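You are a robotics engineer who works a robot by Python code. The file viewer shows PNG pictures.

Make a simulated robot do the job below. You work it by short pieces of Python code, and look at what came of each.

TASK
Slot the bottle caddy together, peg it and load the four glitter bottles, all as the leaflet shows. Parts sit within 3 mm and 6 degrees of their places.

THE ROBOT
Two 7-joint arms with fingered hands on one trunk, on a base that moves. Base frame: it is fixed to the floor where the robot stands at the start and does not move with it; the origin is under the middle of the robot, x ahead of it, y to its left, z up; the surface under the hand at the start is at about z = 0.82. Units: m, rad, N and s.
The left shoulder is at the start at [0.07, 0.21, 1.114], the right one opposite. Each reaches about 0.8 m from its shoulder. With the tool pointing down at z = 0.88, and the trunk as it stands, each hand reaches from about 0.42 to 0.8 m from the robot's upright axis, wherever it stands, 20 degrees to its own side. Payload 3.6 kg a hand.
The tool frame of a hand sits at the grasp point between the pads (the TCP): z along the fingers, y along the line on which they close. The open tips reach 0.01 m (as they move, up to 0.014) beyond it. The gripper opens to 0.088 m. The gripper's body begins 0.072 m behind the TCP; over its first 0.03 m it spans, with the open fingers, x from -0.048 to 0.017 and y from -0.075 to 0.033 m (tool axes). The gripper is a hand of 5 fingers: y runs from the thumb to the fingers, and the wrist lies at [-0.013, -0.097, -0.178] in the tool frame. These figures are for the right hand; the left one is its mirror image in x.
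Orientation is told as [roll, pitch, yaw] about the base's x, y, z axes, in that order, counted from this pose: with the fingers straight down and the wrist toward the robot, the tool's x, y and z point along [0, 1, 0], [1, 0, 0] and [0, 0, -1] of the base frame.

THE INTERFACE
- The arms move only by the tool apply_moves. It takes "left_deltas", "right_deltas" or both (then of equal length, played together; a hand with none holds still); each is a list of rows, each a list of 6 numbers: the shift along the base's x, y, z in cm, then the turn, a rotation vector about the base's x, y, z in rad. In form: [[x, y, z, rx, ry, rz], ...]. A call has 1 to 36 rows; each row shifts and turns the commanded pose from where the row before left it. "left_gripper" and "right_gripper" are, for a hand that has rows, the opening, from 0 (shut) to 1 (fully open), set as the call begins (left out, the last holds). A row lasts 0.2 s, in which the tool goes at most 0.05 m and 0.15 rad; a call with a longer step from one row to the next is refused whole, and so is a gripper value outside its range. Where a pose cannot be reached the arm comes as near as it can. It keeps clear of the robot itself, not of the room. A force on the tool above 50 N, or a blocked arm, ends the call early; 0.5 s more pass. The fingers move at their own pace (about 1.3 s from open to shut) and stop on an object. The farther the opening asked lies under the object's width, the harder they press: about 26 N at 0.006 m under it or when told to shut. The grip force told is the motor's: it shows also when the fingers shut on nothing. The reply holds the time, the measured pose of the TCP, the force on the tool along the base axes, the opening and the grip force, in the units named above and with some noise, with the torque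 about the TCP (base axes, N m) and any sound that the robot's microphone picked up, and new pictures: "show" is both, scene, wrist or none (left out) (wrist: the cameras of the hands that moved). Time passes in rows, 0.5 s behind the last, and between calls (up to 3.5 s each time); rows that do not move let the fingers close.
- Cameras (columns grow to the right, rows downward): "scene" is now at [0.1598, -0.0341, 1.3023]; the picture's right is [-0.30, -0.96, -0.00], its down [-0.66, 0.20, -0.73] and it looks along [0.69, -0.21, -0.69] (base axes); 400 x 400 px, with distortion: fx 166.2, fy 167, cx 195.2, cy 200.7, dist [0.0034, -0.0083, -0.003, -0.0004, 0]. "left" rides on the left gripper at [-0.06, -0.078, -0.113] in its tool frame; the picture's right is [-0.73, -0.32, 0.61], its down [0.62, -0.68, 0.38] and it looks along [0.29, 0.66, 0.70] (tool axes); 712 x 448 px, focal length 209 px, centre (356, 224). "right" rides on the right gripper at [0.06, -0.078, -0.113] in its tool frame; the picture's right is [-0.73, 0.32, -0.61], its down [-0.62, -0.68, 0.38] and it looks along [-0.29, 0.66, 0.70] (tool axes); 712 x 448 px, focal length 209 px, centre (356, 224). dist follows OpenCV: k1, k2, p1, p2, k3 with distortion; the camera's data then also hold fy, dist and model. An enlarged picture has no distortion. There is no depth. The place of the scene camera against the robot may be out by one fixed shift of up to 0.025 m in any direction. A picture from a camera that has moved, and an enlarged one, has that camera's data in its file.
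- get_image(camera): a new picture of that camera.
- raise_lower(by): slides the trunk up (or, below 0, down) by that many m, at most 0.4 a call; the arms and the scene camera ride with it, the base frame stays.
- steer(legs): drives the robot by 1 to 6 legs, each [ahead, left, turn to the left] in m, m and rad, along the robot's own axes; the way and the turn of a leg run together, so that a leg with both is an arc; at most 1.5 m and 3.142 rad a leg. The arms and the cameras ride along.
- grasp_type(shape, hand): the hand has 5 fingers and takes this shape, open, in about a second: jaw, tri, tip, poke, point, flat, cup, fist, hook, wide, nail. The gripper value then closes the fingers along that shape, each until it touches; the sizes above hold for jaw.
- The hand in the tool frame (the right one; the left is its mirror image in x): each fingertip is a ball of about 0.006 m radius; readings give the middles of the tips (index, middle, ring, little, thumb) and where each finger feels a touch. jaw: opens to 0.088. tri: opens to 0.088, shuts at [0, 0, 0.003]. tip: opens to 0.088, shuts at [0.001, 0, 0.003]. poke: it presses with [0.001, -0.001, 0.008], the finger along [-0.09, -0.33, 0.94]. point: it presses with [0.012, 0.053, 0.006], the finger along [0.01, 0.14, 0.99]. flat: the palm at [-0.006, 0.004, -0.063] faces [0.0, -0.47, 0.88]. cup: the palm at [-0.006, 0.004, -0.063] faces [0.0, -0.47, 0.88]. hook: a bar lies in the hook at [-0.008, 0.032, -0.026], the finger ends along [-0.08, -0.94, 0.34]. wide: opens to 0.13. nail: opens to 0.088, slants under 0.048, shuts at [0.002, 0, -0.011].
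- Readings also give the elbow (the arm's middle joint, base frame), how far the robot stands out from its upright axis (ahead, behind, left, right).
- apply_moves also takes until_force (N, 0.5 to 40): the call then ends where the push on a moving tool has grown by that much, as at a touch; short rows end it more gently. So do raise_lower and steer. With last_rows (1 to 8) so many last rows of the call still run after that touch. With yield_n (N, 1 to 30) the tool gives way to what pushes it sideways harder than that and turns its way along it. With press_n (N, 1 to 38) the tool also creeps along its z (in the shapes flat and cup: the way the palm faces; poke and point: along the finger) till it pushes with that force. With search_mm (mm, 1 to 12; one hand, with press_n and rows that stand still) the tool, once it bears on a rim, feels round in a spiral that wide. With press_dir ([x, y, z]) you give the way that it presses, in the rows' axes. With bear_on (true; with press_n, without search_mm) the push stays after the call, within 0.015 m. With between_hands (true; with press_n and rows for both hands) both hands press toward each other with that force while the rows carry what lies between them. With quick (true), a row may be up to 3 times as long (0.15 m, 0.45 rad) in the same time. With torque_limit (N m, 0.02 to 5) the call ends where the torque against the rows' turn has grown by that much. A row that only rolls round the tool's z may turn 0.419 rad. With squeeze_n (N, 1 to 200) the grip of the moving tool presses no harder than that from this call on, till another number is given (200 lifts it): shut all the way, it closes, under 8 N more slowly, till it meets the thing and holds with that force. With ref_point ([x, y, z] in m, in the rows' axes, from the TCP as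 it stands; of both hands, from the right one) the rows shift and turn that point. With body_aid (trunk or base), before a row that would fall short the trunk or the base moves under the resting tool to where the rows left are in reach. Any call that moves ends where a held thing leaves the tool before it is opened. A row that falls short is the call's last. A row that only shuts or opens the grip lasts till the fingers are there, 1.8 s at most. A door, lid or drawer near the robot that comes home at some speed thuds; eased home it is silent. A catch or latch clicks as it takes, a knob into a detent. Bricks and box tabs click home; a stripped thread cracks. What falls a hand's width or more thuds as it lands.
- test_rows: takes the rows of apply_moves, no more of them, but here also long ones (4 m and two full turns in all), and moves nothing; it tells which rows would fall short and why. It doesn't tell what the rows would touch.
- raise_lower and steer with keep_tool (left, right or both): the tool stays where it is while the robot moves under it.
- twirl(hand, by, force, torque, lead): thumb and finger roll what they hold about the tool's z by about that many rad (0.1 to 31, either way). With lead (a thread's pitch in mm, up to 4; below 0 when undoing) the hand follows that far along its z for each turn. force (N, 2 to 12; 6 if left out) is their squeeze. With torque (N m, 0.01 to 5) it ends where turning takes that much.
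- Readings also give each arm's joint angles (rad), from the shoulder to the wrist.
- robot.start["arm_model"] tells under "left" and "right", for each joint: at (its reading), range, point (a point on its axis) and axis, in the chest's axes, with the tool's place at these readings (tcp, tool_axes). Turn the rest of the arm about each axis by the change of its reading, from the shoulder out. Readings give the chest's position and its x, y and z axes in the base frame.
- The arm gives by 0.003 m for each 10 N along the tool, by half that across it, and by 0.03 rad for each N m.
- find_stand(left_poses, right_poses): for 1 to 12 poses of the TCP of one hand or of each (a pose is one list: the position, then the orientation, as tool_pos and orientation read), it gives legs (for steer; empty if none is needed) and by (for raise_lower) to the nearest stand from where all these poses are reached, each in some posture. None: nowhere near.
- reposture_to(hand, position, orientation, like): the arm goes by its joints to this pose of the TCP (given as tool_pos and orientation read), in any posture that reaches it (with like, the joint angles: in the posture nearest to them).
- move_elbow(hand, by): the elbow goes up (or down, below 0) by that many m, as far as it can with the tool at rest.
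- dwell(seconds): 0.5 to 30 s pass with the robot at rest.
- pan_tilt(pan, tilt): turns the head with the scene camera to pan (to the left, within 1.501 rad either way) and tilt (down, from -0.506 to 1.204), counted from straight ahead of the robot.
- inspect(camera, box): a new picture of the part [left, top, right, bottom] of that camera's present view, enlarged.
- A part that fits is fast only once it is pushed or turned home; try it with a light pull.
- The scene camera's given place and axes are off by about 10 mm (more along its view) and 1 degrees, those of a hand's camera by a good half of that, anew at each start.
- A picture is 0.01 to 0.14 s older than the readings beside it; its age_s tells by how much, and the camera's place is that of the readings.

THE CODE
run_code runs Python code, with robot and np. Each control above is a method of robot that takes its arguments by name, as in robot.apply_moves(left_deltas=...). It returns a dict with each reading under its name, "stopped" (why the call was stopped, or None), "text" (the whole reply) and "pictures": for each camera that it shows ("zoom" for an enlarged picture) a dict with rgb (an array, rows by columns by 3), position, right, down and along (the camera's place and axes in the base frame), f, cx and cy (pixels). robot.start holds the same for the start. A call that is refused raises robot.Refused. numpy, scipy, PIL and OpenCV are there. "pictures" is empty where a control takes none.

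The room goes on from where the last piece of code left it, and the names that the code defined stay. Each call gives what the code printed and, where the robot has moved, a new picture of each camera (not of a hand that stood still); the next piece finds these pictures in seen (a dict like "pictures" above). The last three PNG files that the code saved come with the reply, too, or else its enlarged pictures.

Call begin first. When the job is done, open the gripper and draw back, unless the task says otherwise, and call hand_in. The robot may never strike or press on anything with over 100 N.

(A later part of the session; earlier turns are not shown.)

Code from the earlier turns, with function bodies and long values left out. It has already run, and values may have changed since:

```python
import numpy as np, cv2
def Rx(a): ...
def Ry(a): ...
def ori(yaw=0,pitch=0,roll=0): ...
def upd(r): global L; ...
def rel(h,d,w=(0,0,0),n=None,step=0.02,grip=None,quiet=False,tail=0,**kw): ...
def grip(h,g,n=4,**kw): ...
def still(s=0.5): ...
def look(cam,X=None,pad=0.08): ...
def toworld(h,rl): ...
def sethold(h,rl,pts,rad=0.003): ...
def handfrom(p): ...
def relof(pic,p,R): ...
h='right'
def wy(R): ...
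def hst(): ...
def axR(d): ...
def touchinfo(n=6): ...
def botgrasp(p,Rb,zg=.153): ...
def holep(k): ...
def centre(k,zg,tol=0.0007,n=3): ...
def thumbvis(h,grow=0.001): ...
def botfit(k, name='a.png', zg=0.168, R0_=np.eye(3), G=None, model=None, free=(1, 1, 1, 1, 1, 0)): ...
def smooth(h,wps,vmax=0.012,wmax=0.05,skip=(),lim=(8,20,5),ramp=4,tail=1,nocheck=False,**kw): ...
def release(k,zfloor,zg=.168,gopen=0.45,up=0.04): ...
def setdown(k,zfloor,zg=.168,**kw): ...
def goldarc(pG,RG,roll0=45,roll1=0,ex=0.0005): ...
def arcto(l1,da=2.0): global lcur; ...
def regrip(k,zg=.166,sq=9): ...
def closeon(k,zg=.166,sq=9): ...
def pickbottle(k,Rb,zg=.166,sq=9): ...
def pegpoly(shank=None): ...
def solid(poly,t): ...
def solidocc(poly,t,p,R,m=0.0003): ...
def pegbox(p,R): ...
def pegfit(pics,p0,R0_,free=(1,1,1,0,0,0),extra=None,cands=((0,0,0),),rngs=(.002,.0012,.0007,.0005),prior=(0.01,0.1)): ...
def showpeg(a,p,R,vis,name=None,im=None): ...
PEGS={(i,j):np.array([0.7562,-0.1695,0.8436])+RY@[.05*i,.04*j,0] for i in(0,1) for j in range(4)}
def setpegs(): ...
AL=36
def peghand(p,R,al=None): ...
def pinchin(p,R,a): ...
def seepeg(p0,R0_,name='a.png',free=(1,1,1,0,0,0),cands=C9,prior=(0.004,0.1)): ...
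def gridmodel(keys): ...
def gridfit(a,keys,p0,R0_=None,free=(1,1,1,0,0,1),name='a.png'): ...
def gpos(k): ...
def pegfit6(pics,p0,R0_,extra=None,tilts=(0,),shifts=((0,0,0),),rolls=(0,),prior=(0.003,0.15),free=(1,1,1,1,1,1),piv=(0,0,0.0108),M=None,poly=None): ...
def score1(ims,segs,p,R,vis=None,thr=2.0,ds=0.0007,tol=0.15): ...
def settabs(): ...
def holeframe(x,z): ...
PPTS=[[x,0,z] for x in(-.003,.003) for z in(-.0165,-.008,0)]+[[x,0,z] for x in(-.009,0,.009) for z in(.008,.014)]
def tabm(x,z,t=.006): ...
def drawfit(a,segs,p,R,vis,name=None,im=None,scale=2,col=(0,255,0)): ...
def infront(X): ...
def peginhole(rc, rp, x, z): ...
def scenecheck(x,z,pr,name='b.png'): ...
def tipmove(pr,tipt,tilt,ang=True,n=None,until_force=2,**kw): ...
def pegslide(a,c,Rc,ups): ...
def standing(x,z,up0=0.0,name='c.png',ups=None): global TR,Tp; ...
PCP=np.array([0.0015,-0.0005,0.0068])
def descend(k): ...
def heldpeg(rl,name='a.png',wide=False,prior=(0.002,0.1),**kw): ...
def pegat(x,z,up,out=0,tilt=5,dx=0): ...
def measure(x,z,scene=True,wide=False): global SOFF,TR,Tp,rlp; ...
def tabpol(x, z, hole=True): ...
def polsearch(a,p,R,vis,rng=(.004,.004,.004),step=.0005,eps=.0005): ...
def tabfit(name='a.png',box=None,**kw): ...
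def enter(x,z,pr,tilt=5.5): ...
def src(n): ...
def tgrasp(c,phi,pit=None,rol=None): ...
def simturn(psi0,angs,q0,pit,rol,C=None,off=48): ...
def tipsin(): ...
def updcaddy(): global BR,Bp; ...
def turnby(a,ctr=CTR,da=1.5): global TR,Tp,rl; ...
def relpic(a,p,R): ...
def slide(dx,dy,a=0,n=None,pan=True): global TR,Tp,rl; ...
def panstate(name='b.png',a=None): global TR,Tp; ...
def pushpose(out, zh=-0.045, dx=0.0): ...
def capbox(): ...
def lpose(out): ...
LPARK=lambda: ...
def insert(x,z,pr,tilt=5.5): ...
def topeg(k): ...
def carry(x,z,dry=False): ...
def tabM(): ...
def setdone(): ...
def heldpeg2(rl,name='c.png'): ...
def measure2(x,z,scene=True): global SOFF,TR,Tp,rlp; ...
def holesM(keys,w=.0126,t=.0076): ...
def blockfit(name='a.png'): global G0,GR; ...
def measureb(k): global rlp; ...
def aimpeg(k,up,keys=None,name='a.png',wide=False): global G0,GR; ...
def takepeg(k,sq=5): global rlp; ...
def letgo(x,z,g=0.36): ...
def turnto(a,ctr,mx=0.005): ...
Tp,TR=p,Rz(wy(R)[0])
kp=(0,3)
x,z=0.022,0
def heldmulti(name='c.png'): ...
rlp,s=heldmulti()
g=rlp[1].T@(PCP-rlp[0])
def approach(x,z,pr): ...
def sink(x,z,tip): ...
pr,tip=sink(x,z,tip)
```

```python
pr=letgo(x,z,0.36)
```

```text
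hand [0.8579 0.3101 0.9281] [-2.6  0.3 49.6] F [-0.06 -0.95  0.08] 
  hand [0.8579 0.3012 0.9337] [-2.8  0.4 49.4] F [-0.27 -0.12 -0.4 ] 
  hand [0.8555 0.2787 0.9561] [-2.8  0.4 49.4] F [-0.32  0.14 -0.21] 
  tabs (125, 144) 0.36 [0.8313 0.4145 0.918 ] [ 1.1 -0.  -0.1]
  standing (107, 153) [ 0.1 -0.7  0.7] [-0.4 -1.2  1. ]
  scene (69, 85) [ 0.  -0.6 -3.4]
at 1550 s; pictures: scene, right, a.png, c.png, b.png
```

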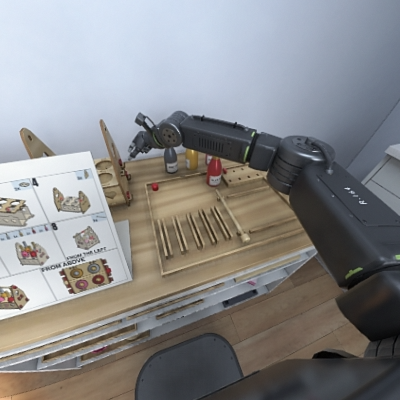

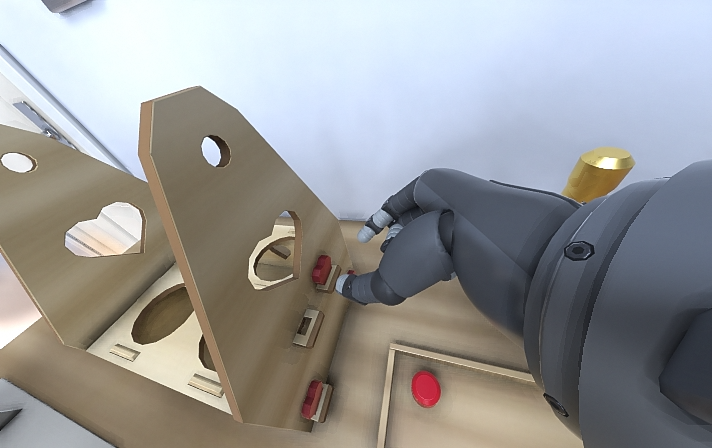

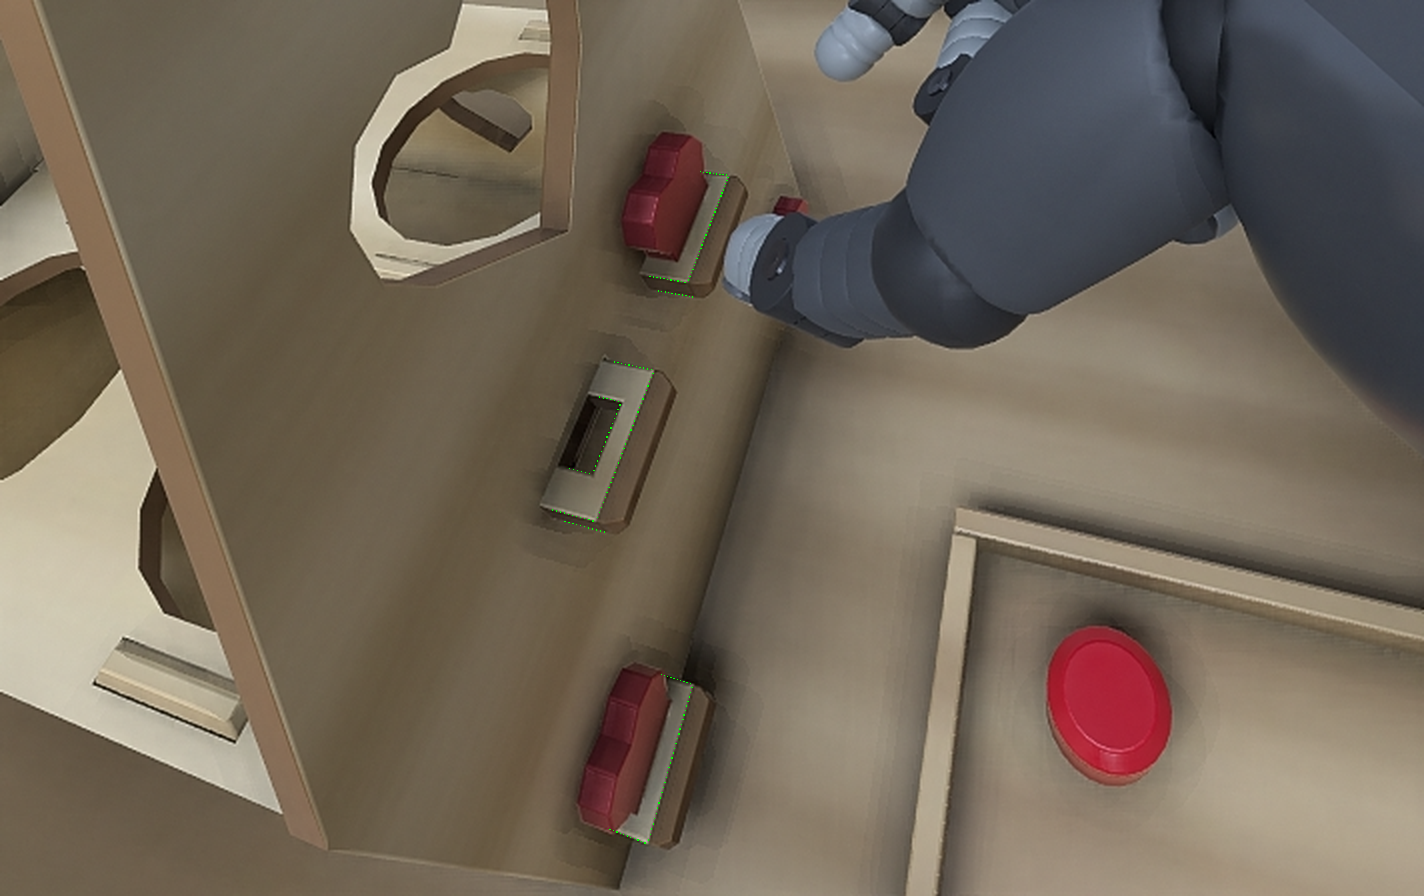

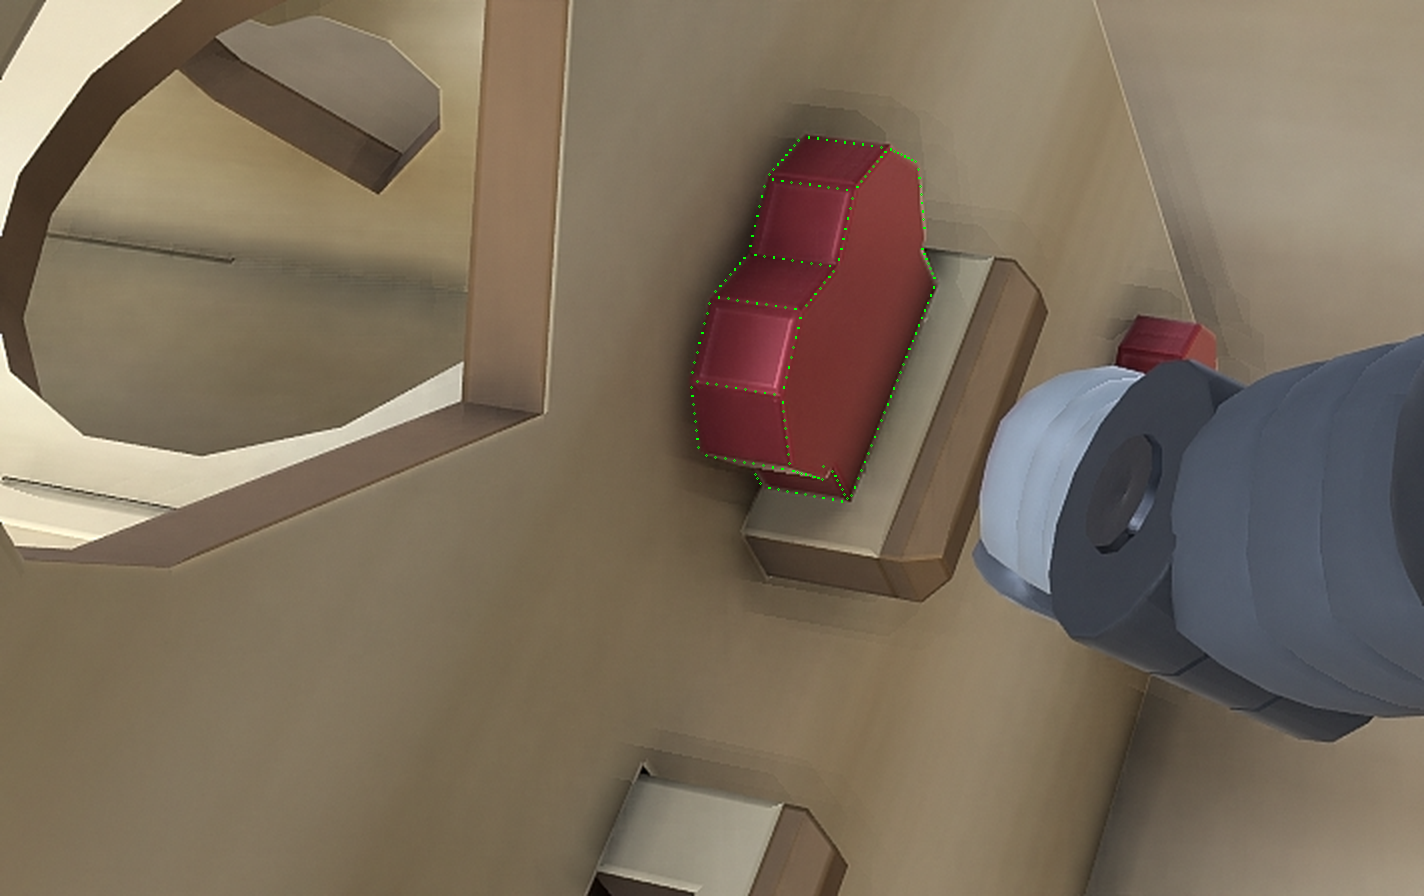

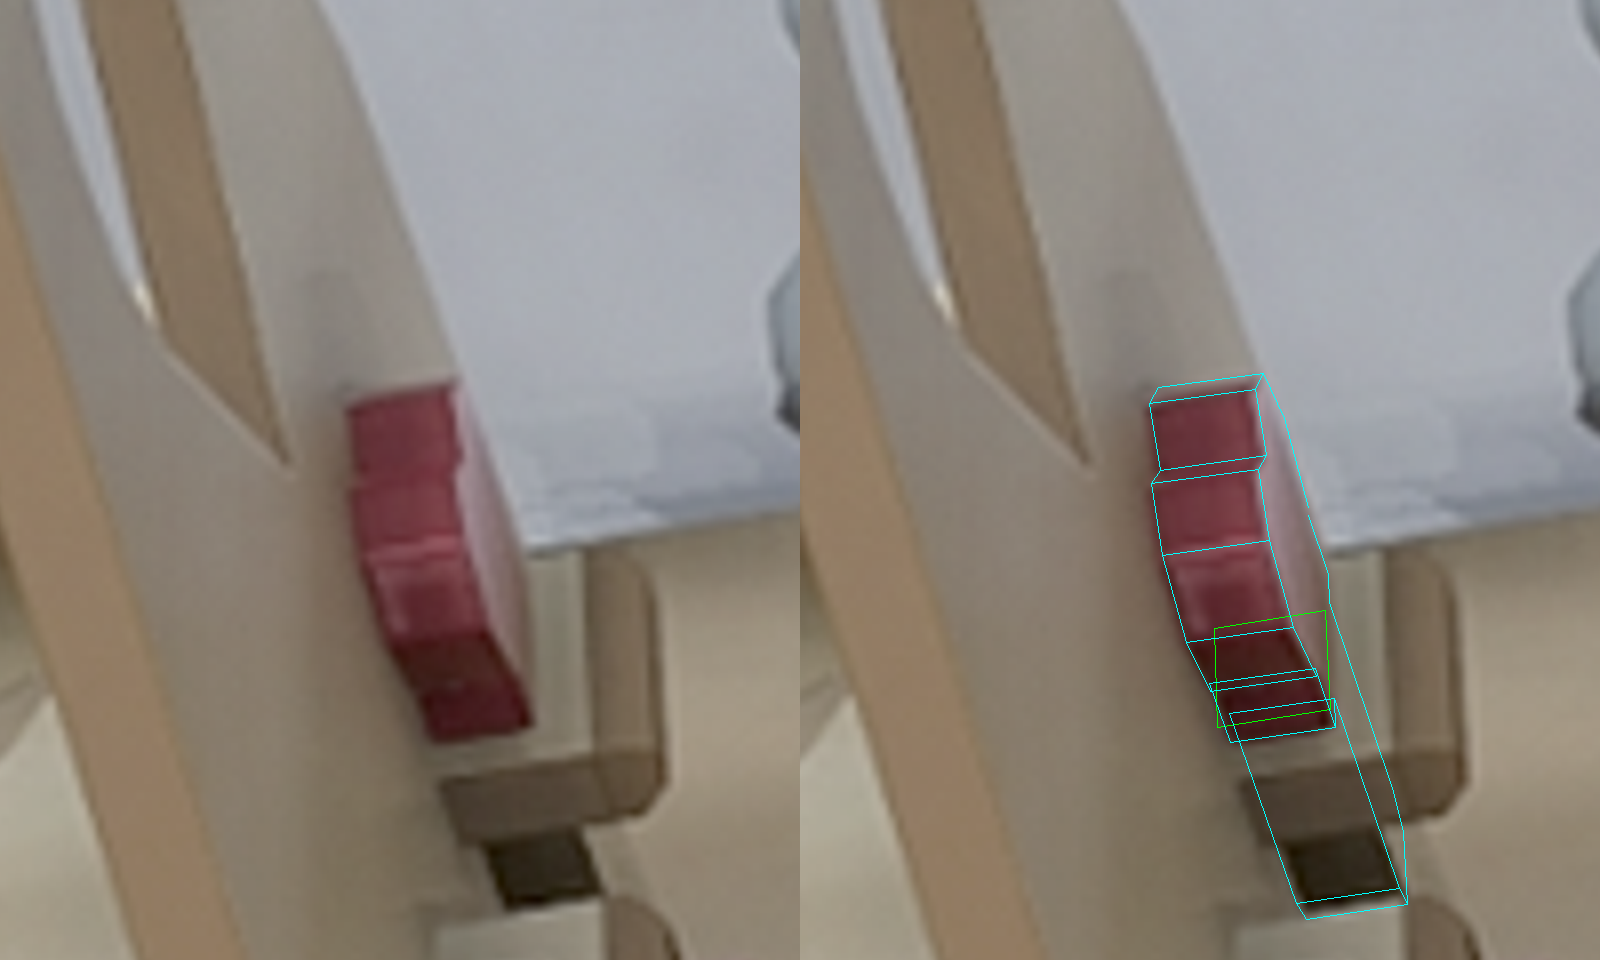

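```python
Tp[2]=0.9158
kp=(1,3); topeg(kp); descend(kp)
```

```text
check {'hand': (12, 'peg13', 39), 'arm': (89, 'red'), 'held': (999,), 'margin': 0.39, 'err': 0.0002, 'q': array([ 1.42,  1.07, -1.55,  1.32,  2.02, -0.61,  0.2 ])} 
t=1556.1 stop=None baseT=(0.166,0.257,-0.1) chest_z=1.0824
 right: p=[ 0.8052 -0.0546  0.8842] ypr=[-1.4 -3.9 36.4] F=[0.  0.4 0. ] M=[-0.    0.01  0.02] gap=0.0317 gf=0.0 el=[ 0.407 -0.212  1.052] q=[ 1.39  1.07 -1.52  1.32  2.02 -0.61  0.19]
  | stops so far: 1
  arm clear (132, 'block')
 grid (155, 162) [ 0.7567 -0.1694  0.8432] 1.26 d [ -1.1  -1.6 -16.5] w [-0.37  0.01 -0.04] pinch in peg [ 1.1  0.3 37.7]
 grid (171, 185) [ 0.7572 -0.1702  0.843 ] 1.26 d [  0.3  -0.5 -12.1] w [ 0.2  -0.03 -0.07] pinch in peg [-0.3 -0.9 21.3]
Traceback (most recent call last):
  File "code298", line 2, in <module>
    kp=(1,3); topeg(kp); descend(kp)
                         ~~~~~~~^^^^
  File "code207", line 34, in descend
    r=rel(h,d*(1 if i==0 else 0.8),w*(i==0),step=0.004,tail=2,until_force=2,quiet=True); assert not r['stopped']
                                                                                                ^^^^^^^^^^^^^^^^
AssertionError
at 1560 s; pictures: scene, right, a.png
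```

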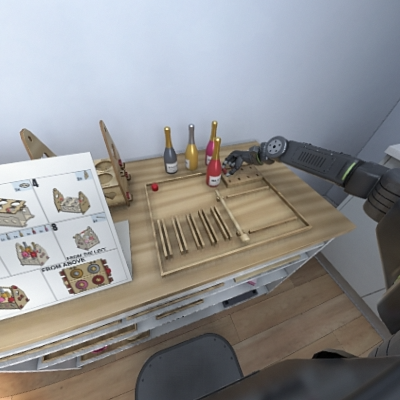

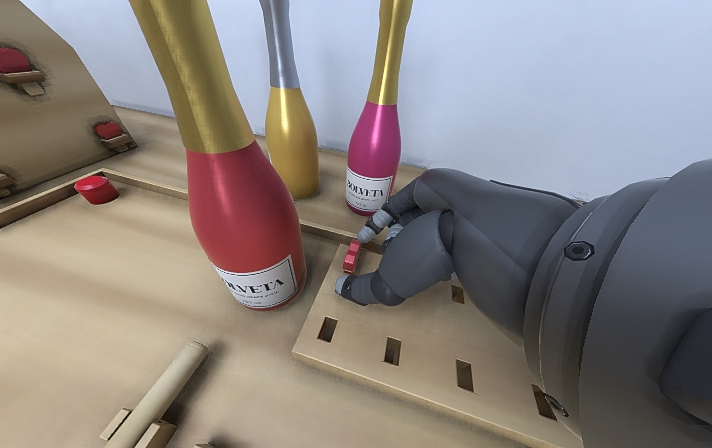

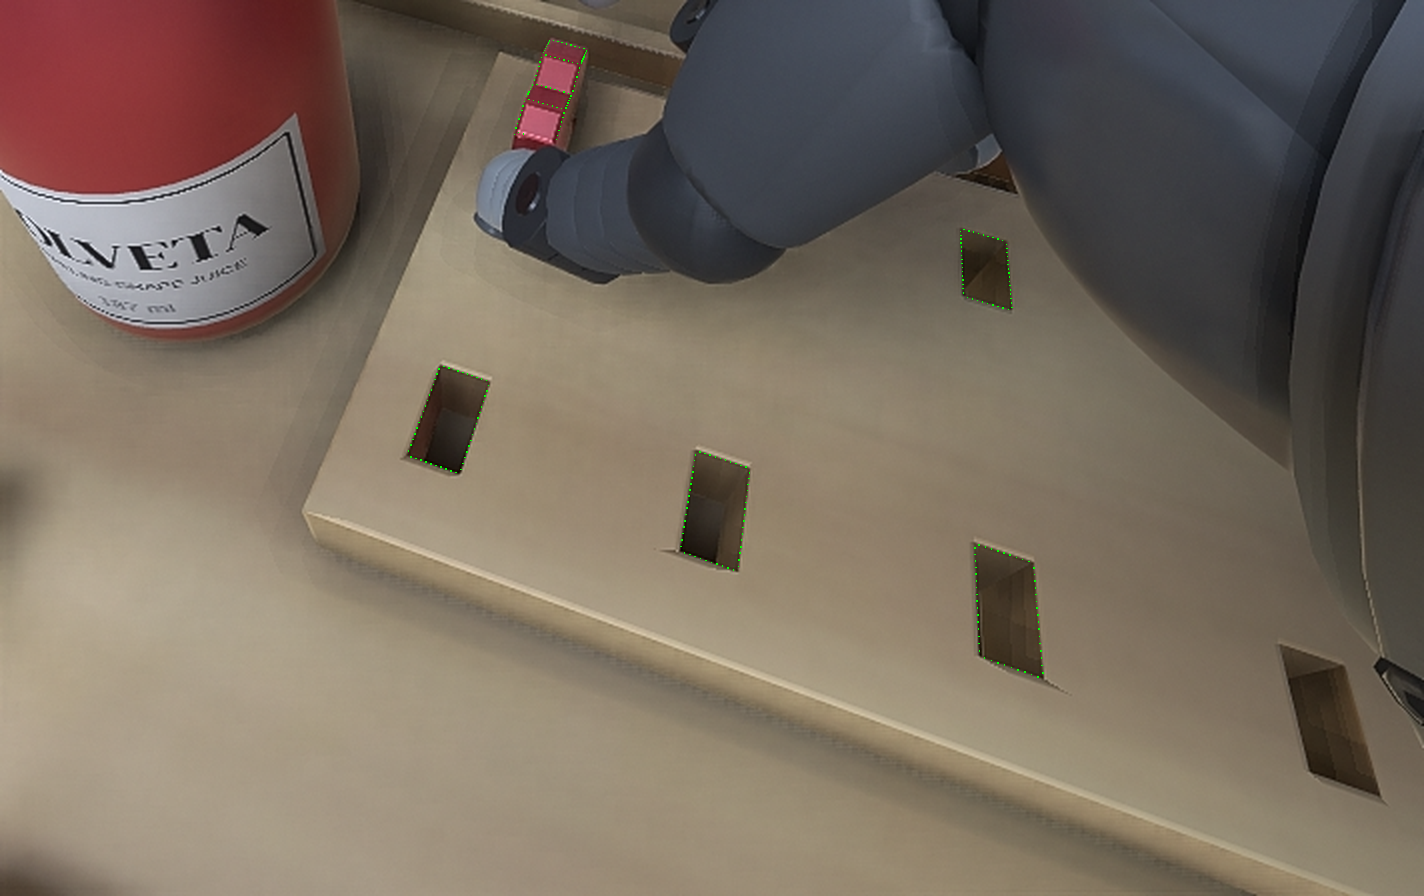

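```python
print(L['stopped']); still(0.8); hst(); print(L[h+'_touch'])
d,w=aimpeg(kp,0.0)
```

```text
stopped in row 6 (right hand): the force on the tool changed by as much as was asked; the commanded pose now lies on the row's line, as far along as the tool got
  hand [ 0.8031 -0.0558  0.8576] [-1.4 -3.8 36. ] F [-0.2  -0.17  0.25] 
Traceback (most recent call last):
  File "code299", line 1, in <module>
    print(L['stopped']); still(0.8); hst(); print(L[h+'_touch'])
                                                  ~^^^^^^^^^^^^
KeyError: 'right_touch'
at 1561 s; pictures: scene
```

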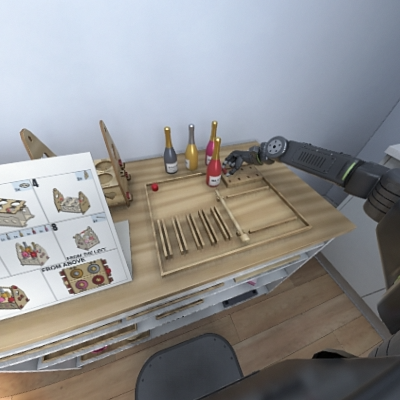

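```python
for i in range(4):
    d,w=aimpeg(kp,0.0)
    if abs(d[0])<0.001 and abs(d[1])<0.0005 and abs(d[2])<0.0007: break
    r=rel(h,d*0.8,None if False else w*0,step=0.004,tail=2,until_force=2.5,quiet=True); assert not r['stopped']
```

```text
grid (192, 214) [ 0.7584 -0.1702  0.8424] 1.36 d [ 0.9  0.8 -0.8] w [ 0.18 -0.14 -0.  ] pinch in peg [-1.  -2.1 10. ]
 grid (194, 214) [ 0.7578 -0.1693  0.8428] 1.19 d [ 0.2  1.  -0.8] w [-0.01 -0.07 -0.06] pinch in peg [-0.3 -2.3 10. ]
 grid (183, 206) [ 0.758  -0.1693  0.8425] 1.29 d [ 0.3  0.1 -0.6] w [ 0.13 -0.11 -0.07] pinch in peg [-0.3 -1.4  9.8]
at 1562 s; pictures: scene, a.png
```

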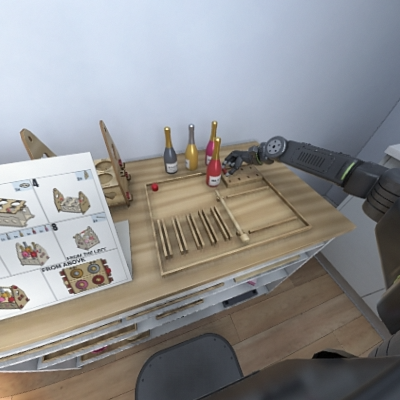

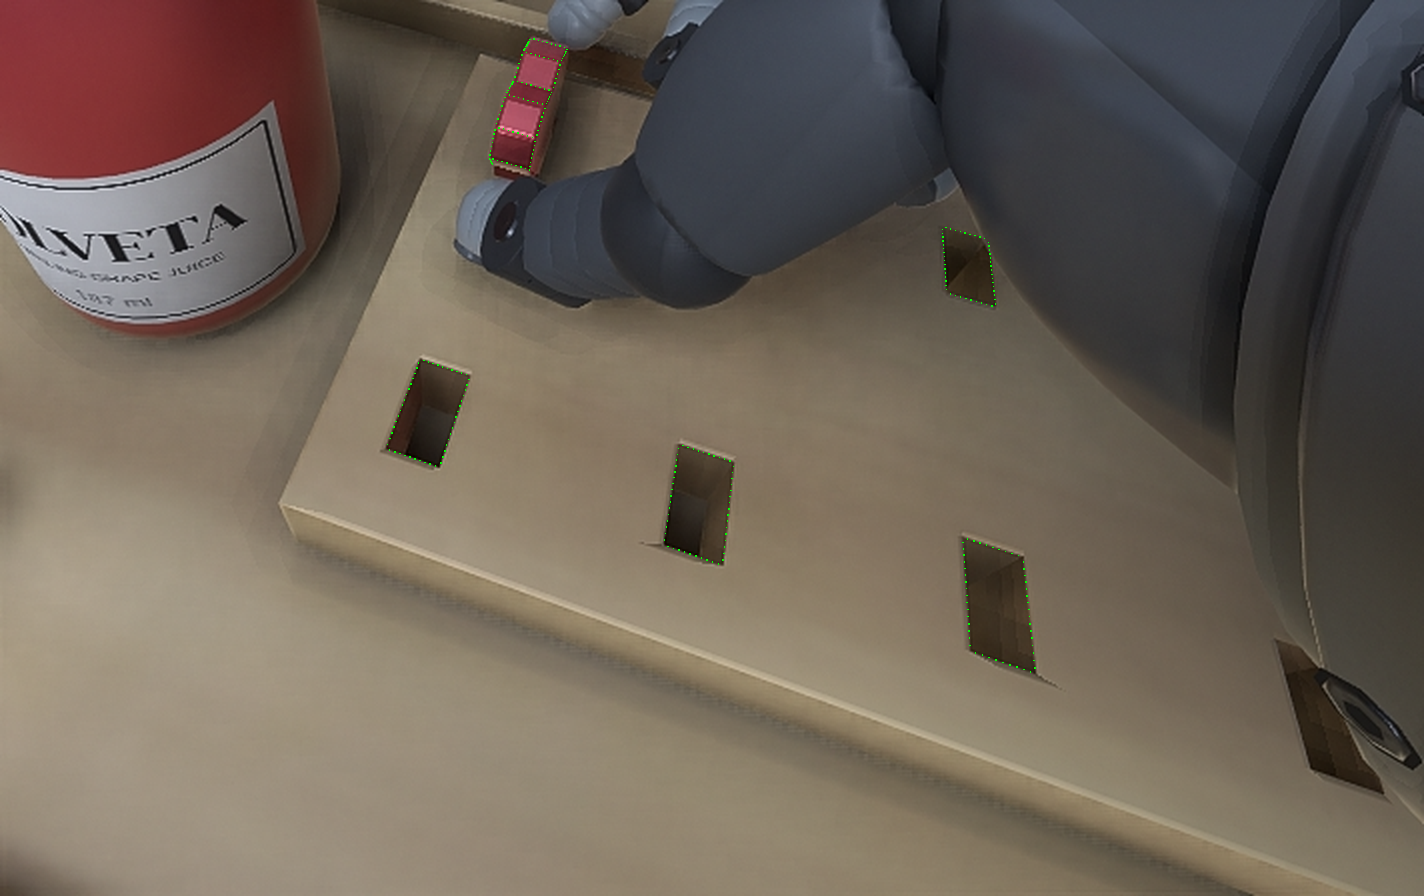

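```python
def takepeg(k,sq=5):
    global rlp
    grip(h,0.0,n=8,squeeze_n=sq,quiet=True); t=L[h+'_touch']; assert t[0] is not None and t[4] is not None and all(x is None for x in t[1:4])
    rel(h,[0,0,0.006],n=3,tail=0,until_force=3,quiet=True); r=rel(h,[0,0,0.028],n=5,tail=1,until_force=3,quiet=True); assert not r['stopped']
    PEGS.pop(k); setpegs(); rlp,s=heldmulti(); sethold(h,rlp,PPTS,0.0035); assert s[0]>0.65*s[1]
    return (rlp[1].T@(PCP-rlp[0]))
x,z=-0.022,0
g=takepeg(kp); print(g)
if 0.0005<g[2]<0.005 and abs(g[1])<0.0026:
    carry(x,z); pr,tip=measure2(x,z,scene=False)
```

```text
held (104, 124) [ 0.8059 -0.0468  0.8832] [-1.8 -2.8 -3. ] pinch [-0.6 -1.6  1.5] 0.0174
[-0.0006 -0.0016  0.0015]
check {'hand': (26, 'red', 39), 'arm': (125, 'red'), 'held': (28, 'red'), 'margin': 0.44, 'err': 0.0002, 'q': array([ 1.56,  0.61, -1.53,  1.65,  1.2 , -0.66,  1.47])} 
t=1573.5 stop=None baseT=(0.166,0.257,-0.1) chest_z=1.0793
 right: p=[0.7759 0.2638 0.9755] ypr=[ 1.4 -1.1 46. ] F=[-0.6 -0.6 -0.1] M=[ 0.03 -0.03 -0.01] gap=0.0142 gf=2.8 el=[ 0.504 -0.113  1.082] q=[ 1.57  0.62 -1.54  1.66  1.2  -0.66  1.47]
  | right_touch: [[0.0013, 0.0085, 0.0037], -, -, -, [0.0008, -0.011, 0.002]]
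  | stops so far: 1
  arm clear (126, 'red')
check {'hand': (14, 'ER', 23), 'arm': (107, 'red'), 'held': (7, 'tab2R'), 'margin': 0.77, 'err': 0.0002, 'q': array([ 1.53,  0.46, -1.56,  1.43,  1.24, -0.59,  1.39])} 
t=1576.6 stop=None baseT=(0.166,0.257,-0.1) chest_z=1.0903
 right: p=[0.8106 0.2974 0.9486] ypr=[ 1.4 -1.1 46. ] F=[ 0.5 -0.9  0.1] M=[-0.02 -0.01  0.03] gap=0.0142 gf=2.7 el=[ 0.525 -0.069  1.069] q=[ 1.49  0.46 -1.54  1.43  1.2  -0.59  1.39]
  | right_touch: [[0.001, 0.0083, 0.0027], -, -, -, [0.0007, -0.0123, 0.0018]]
  | stops so far: 1
  arm clear (110, 'red')
  tabs (55, 56) 0.42 [0.8316 0.4158 0.9177] [ 1.   0.  -0.1]
  held (103, 131) [0.8113 0.306  0.9425] [0.7 0.  3.6] pinch [-0.9 -1.9  1.9] turned [-3.4 -0.4 -0.3] gap 0.0129
  TIP [ -0.1 -13.    5.7] peg ypr [-0.2 -0.   3.7]
at 1577 s; pictures: scene, right, a.png, c.png
```

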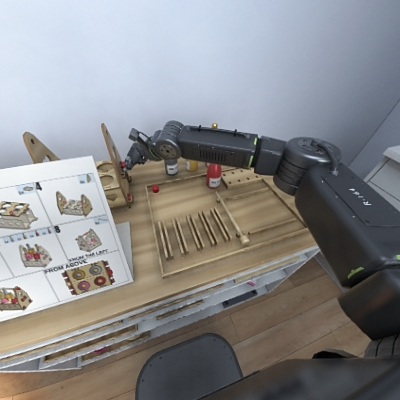

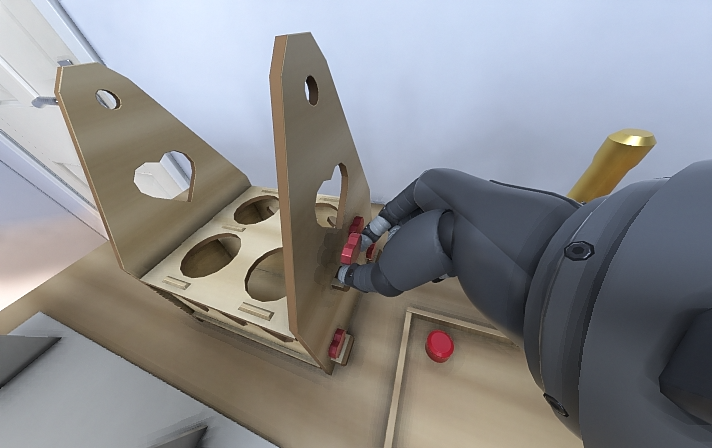

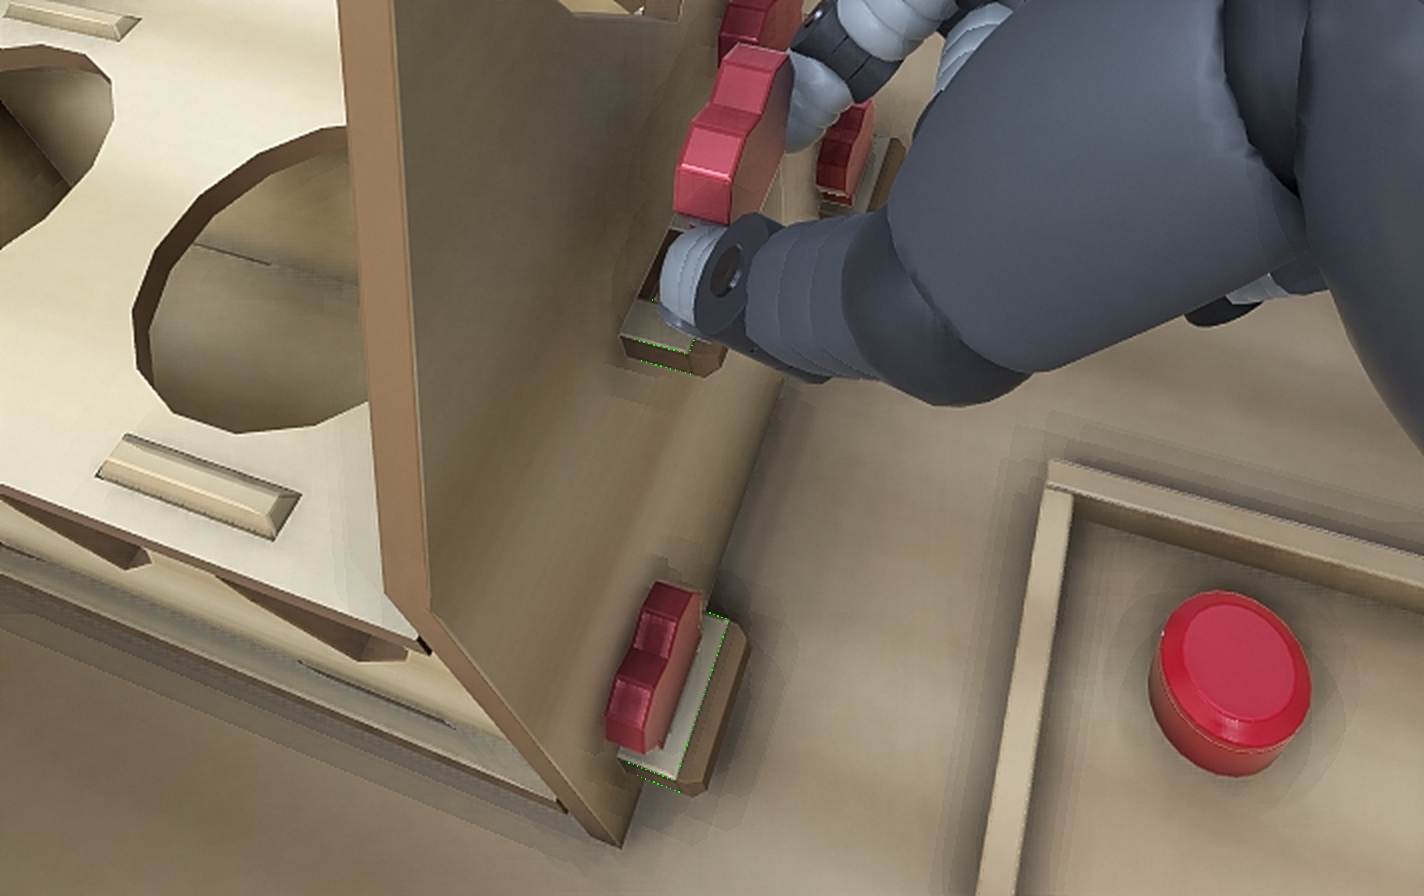

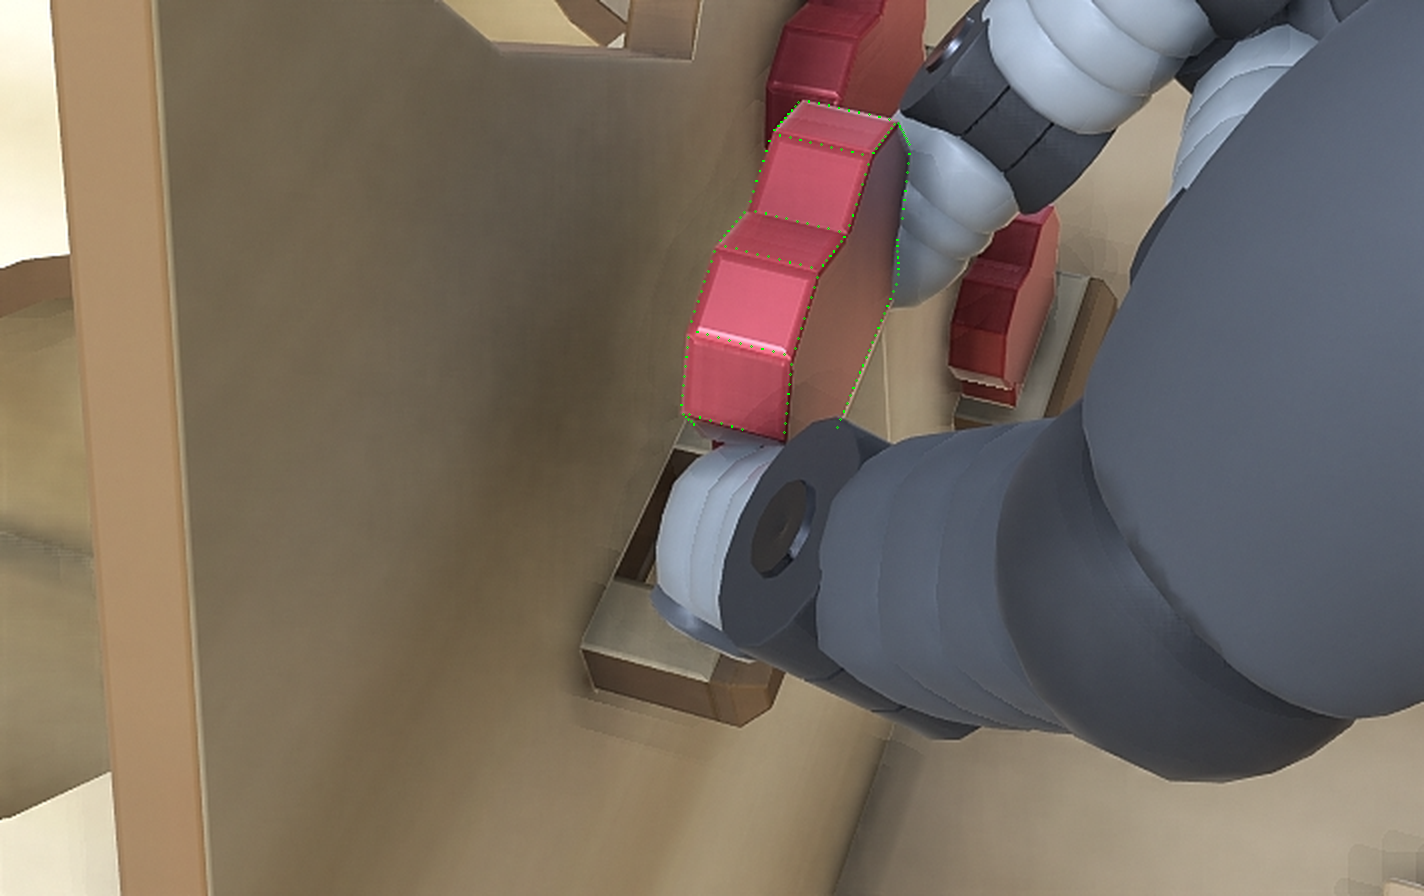

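```python
pr,tip=approach(x,z,pr)
```

```text
hand [0.8115 0.3072 0.9454] [ 1.2 -0.6 48.1] F [ 0.1  -0.32 -0.33] 
  tabs (45, 49) 0.41 [0.8327 0.4152 0.9149] [ 0.9 -0.   0. ]
  held (103, 136) [0.8099 0.3151 0.9424] [1.7 1.8 6.2] pinch [ 0.7 -1.5  0.3] turned [0.4 1.9 0.8] gap 0.0128
  TIP [-3.  -2.5  8.7] peg ypr [0.8 1.8 6.1]
  hand [0.8134 0.3104 0.9387] [ 1.3 -0.6 48.1] F [ 0.26  0.41 -0.41] 
  tabs (49, 62) 0.35 [0.8316 0.4133 0.9161] [0.7 0.  0.1]
  held (103, 126) [0.8109 0.3168 0.9333] [1.5 1.2 6. ] pinch [ 0.5 -1.5  0.5] turned [-0.1 -0.7 -0.1] gap 0.0128
  TIP [-0.3  1.  -1.6] peg ypr [0.8 1.1 5.9]
  scene (46, 85) [ 0.   0.5 -1.1]
at 1580 s; pictures: scene, right, a.png, c.png, b.png
```

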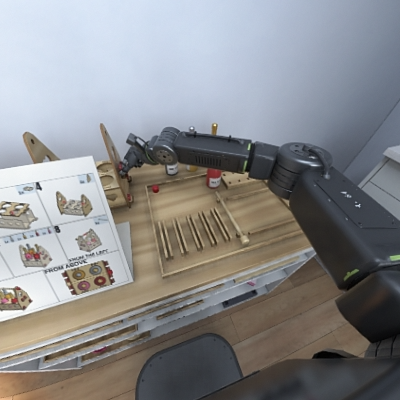

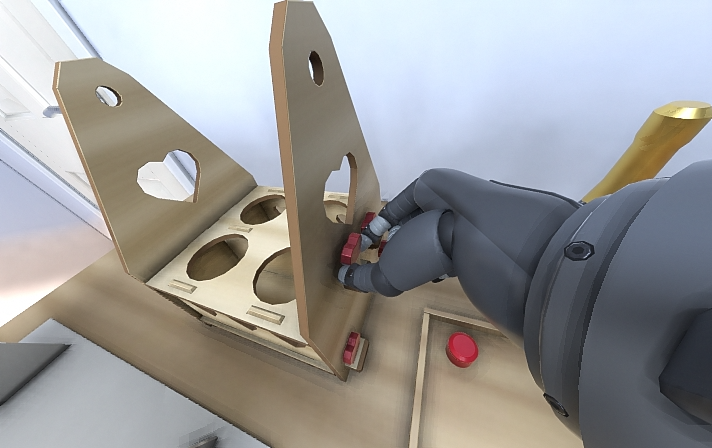

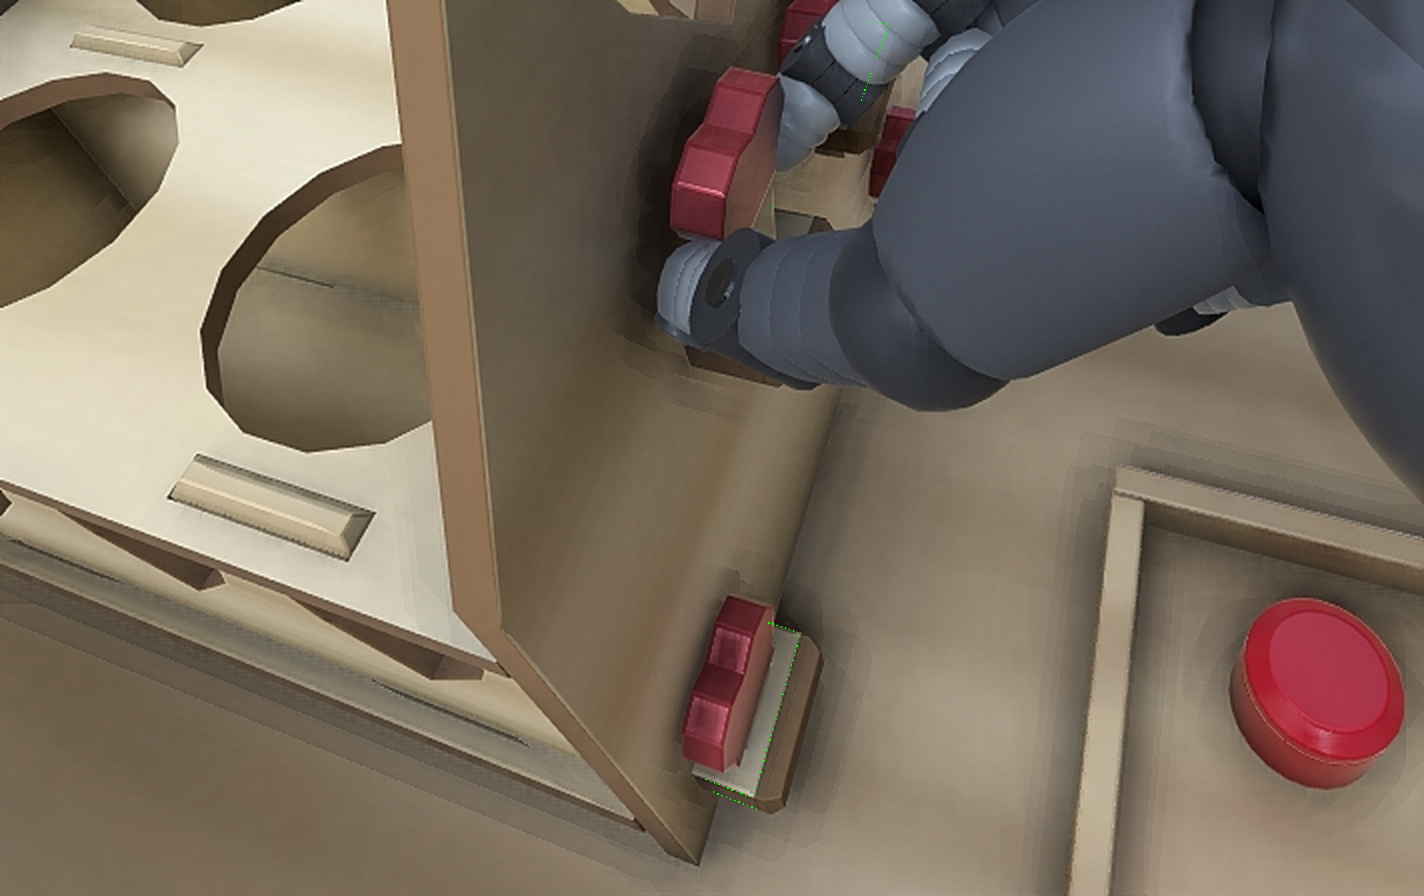

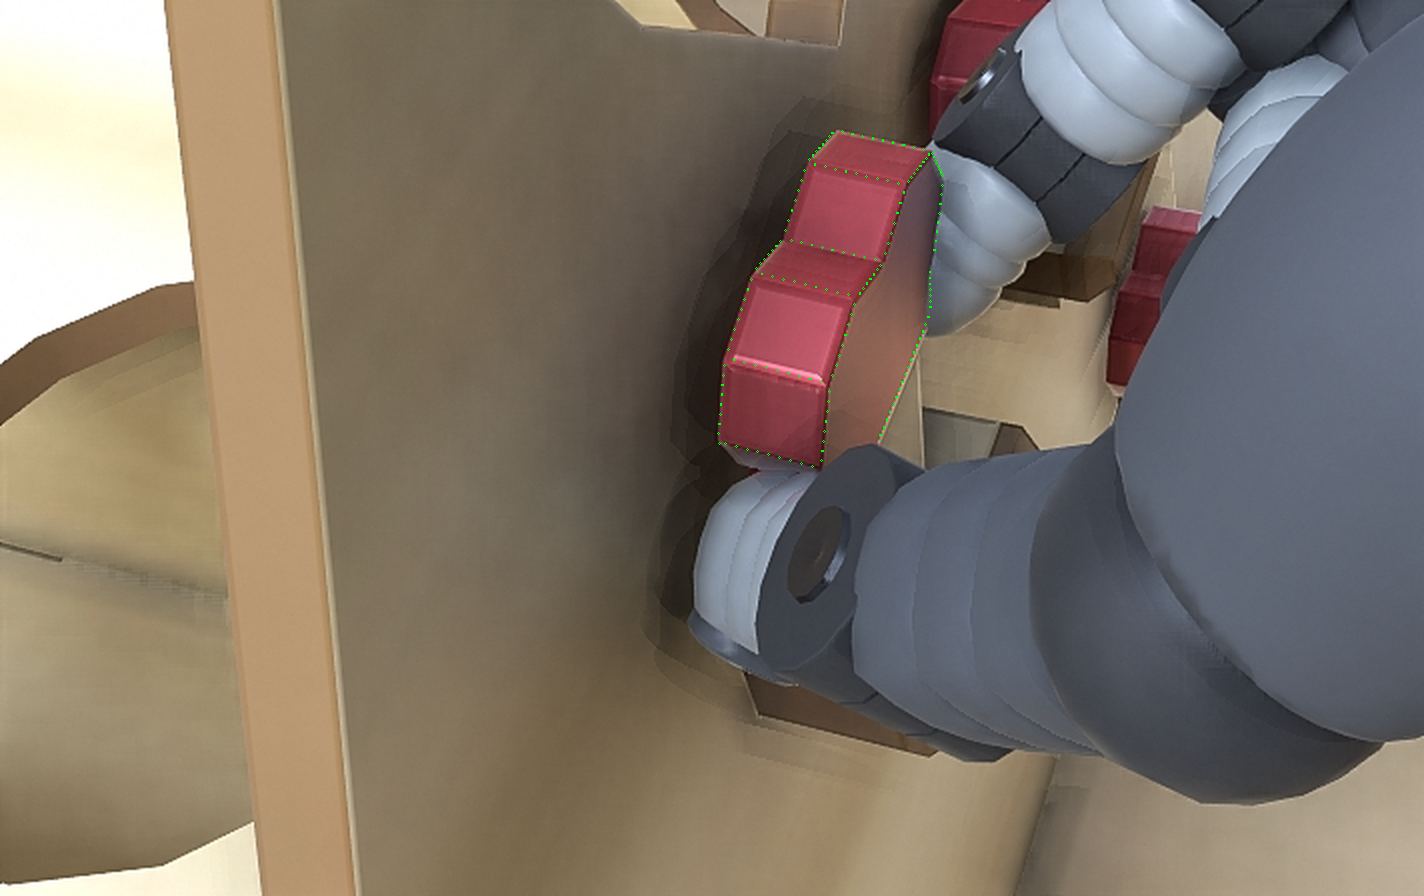

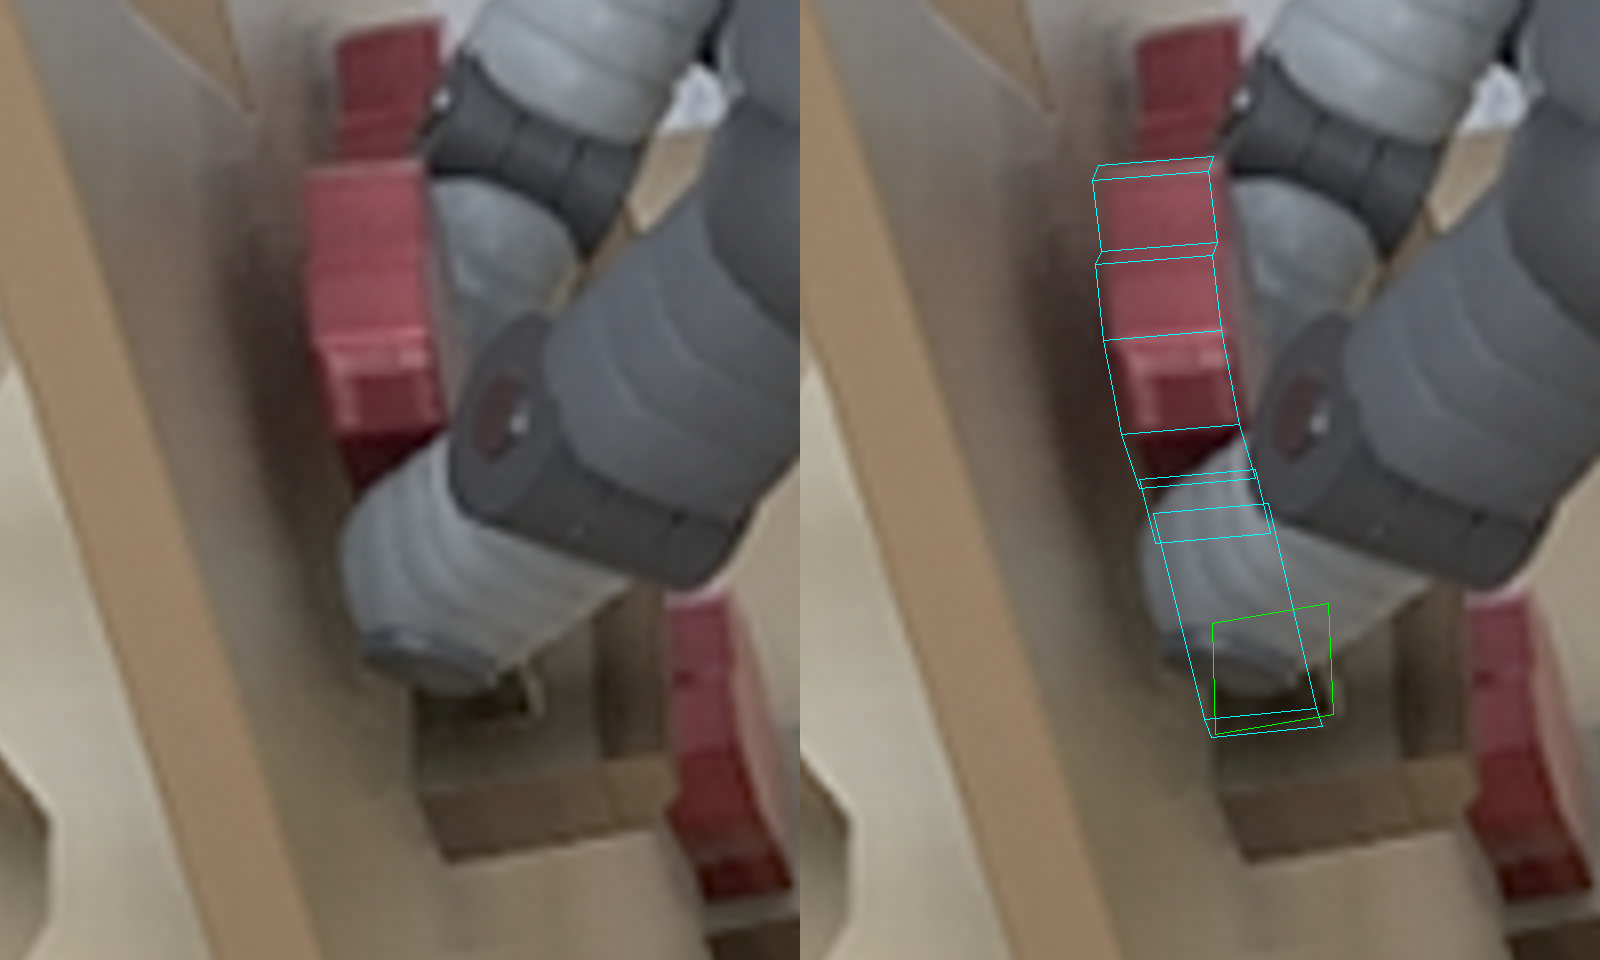

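```python
Tp=np.array([0.8318,0.4142,0.9158])
pr,tip=sink(x,z,np.array([0,0,-0.0005]))
```

```text
hand [0.8119 0.311  0.9368] [ 1.2 -0.6 48. ] F [ 0.05  0.32 -0.13] 
  tabs (49, 60) 0.29 [0.8321 0.4148 0.9156] [0.9 0.1 0. ]
  held (108, 131) [0.8111 0.3177 0.9321] [1.6 1.1 6. ] pinch [ 0.4 -1.5  0.5] turned [ 0.1 -0.  -0. ] gap 0.0128
  TIP [-0.9  0.6 -2.4] peg ypr [0.7 1.  6. ]
  hand [0.8124 0.3118 0.9282] [ 1.2 -0.6 48. ] F [-0.03  0.25  0.31] 
  tabs (49, 59) 0.3 [0.8322 0.4147 0.916 ] [1.  0.1 0.1]
  held (105, 141) [0.8116 0.3179 0.925 ] [2.1 1.5 7.2] pinch [ 0.1 -1.3  0.5] turned [1.1 0.5 0.5] gap 0.0143
  TIP [-0.9  1.2 -9.7] peg ypr [1.1 1.4 7.1]
  scene (39, 85) [0.  2.6 3.9]
at 1584 s; pictures: scene, right, a.png, c.png, b.png
```

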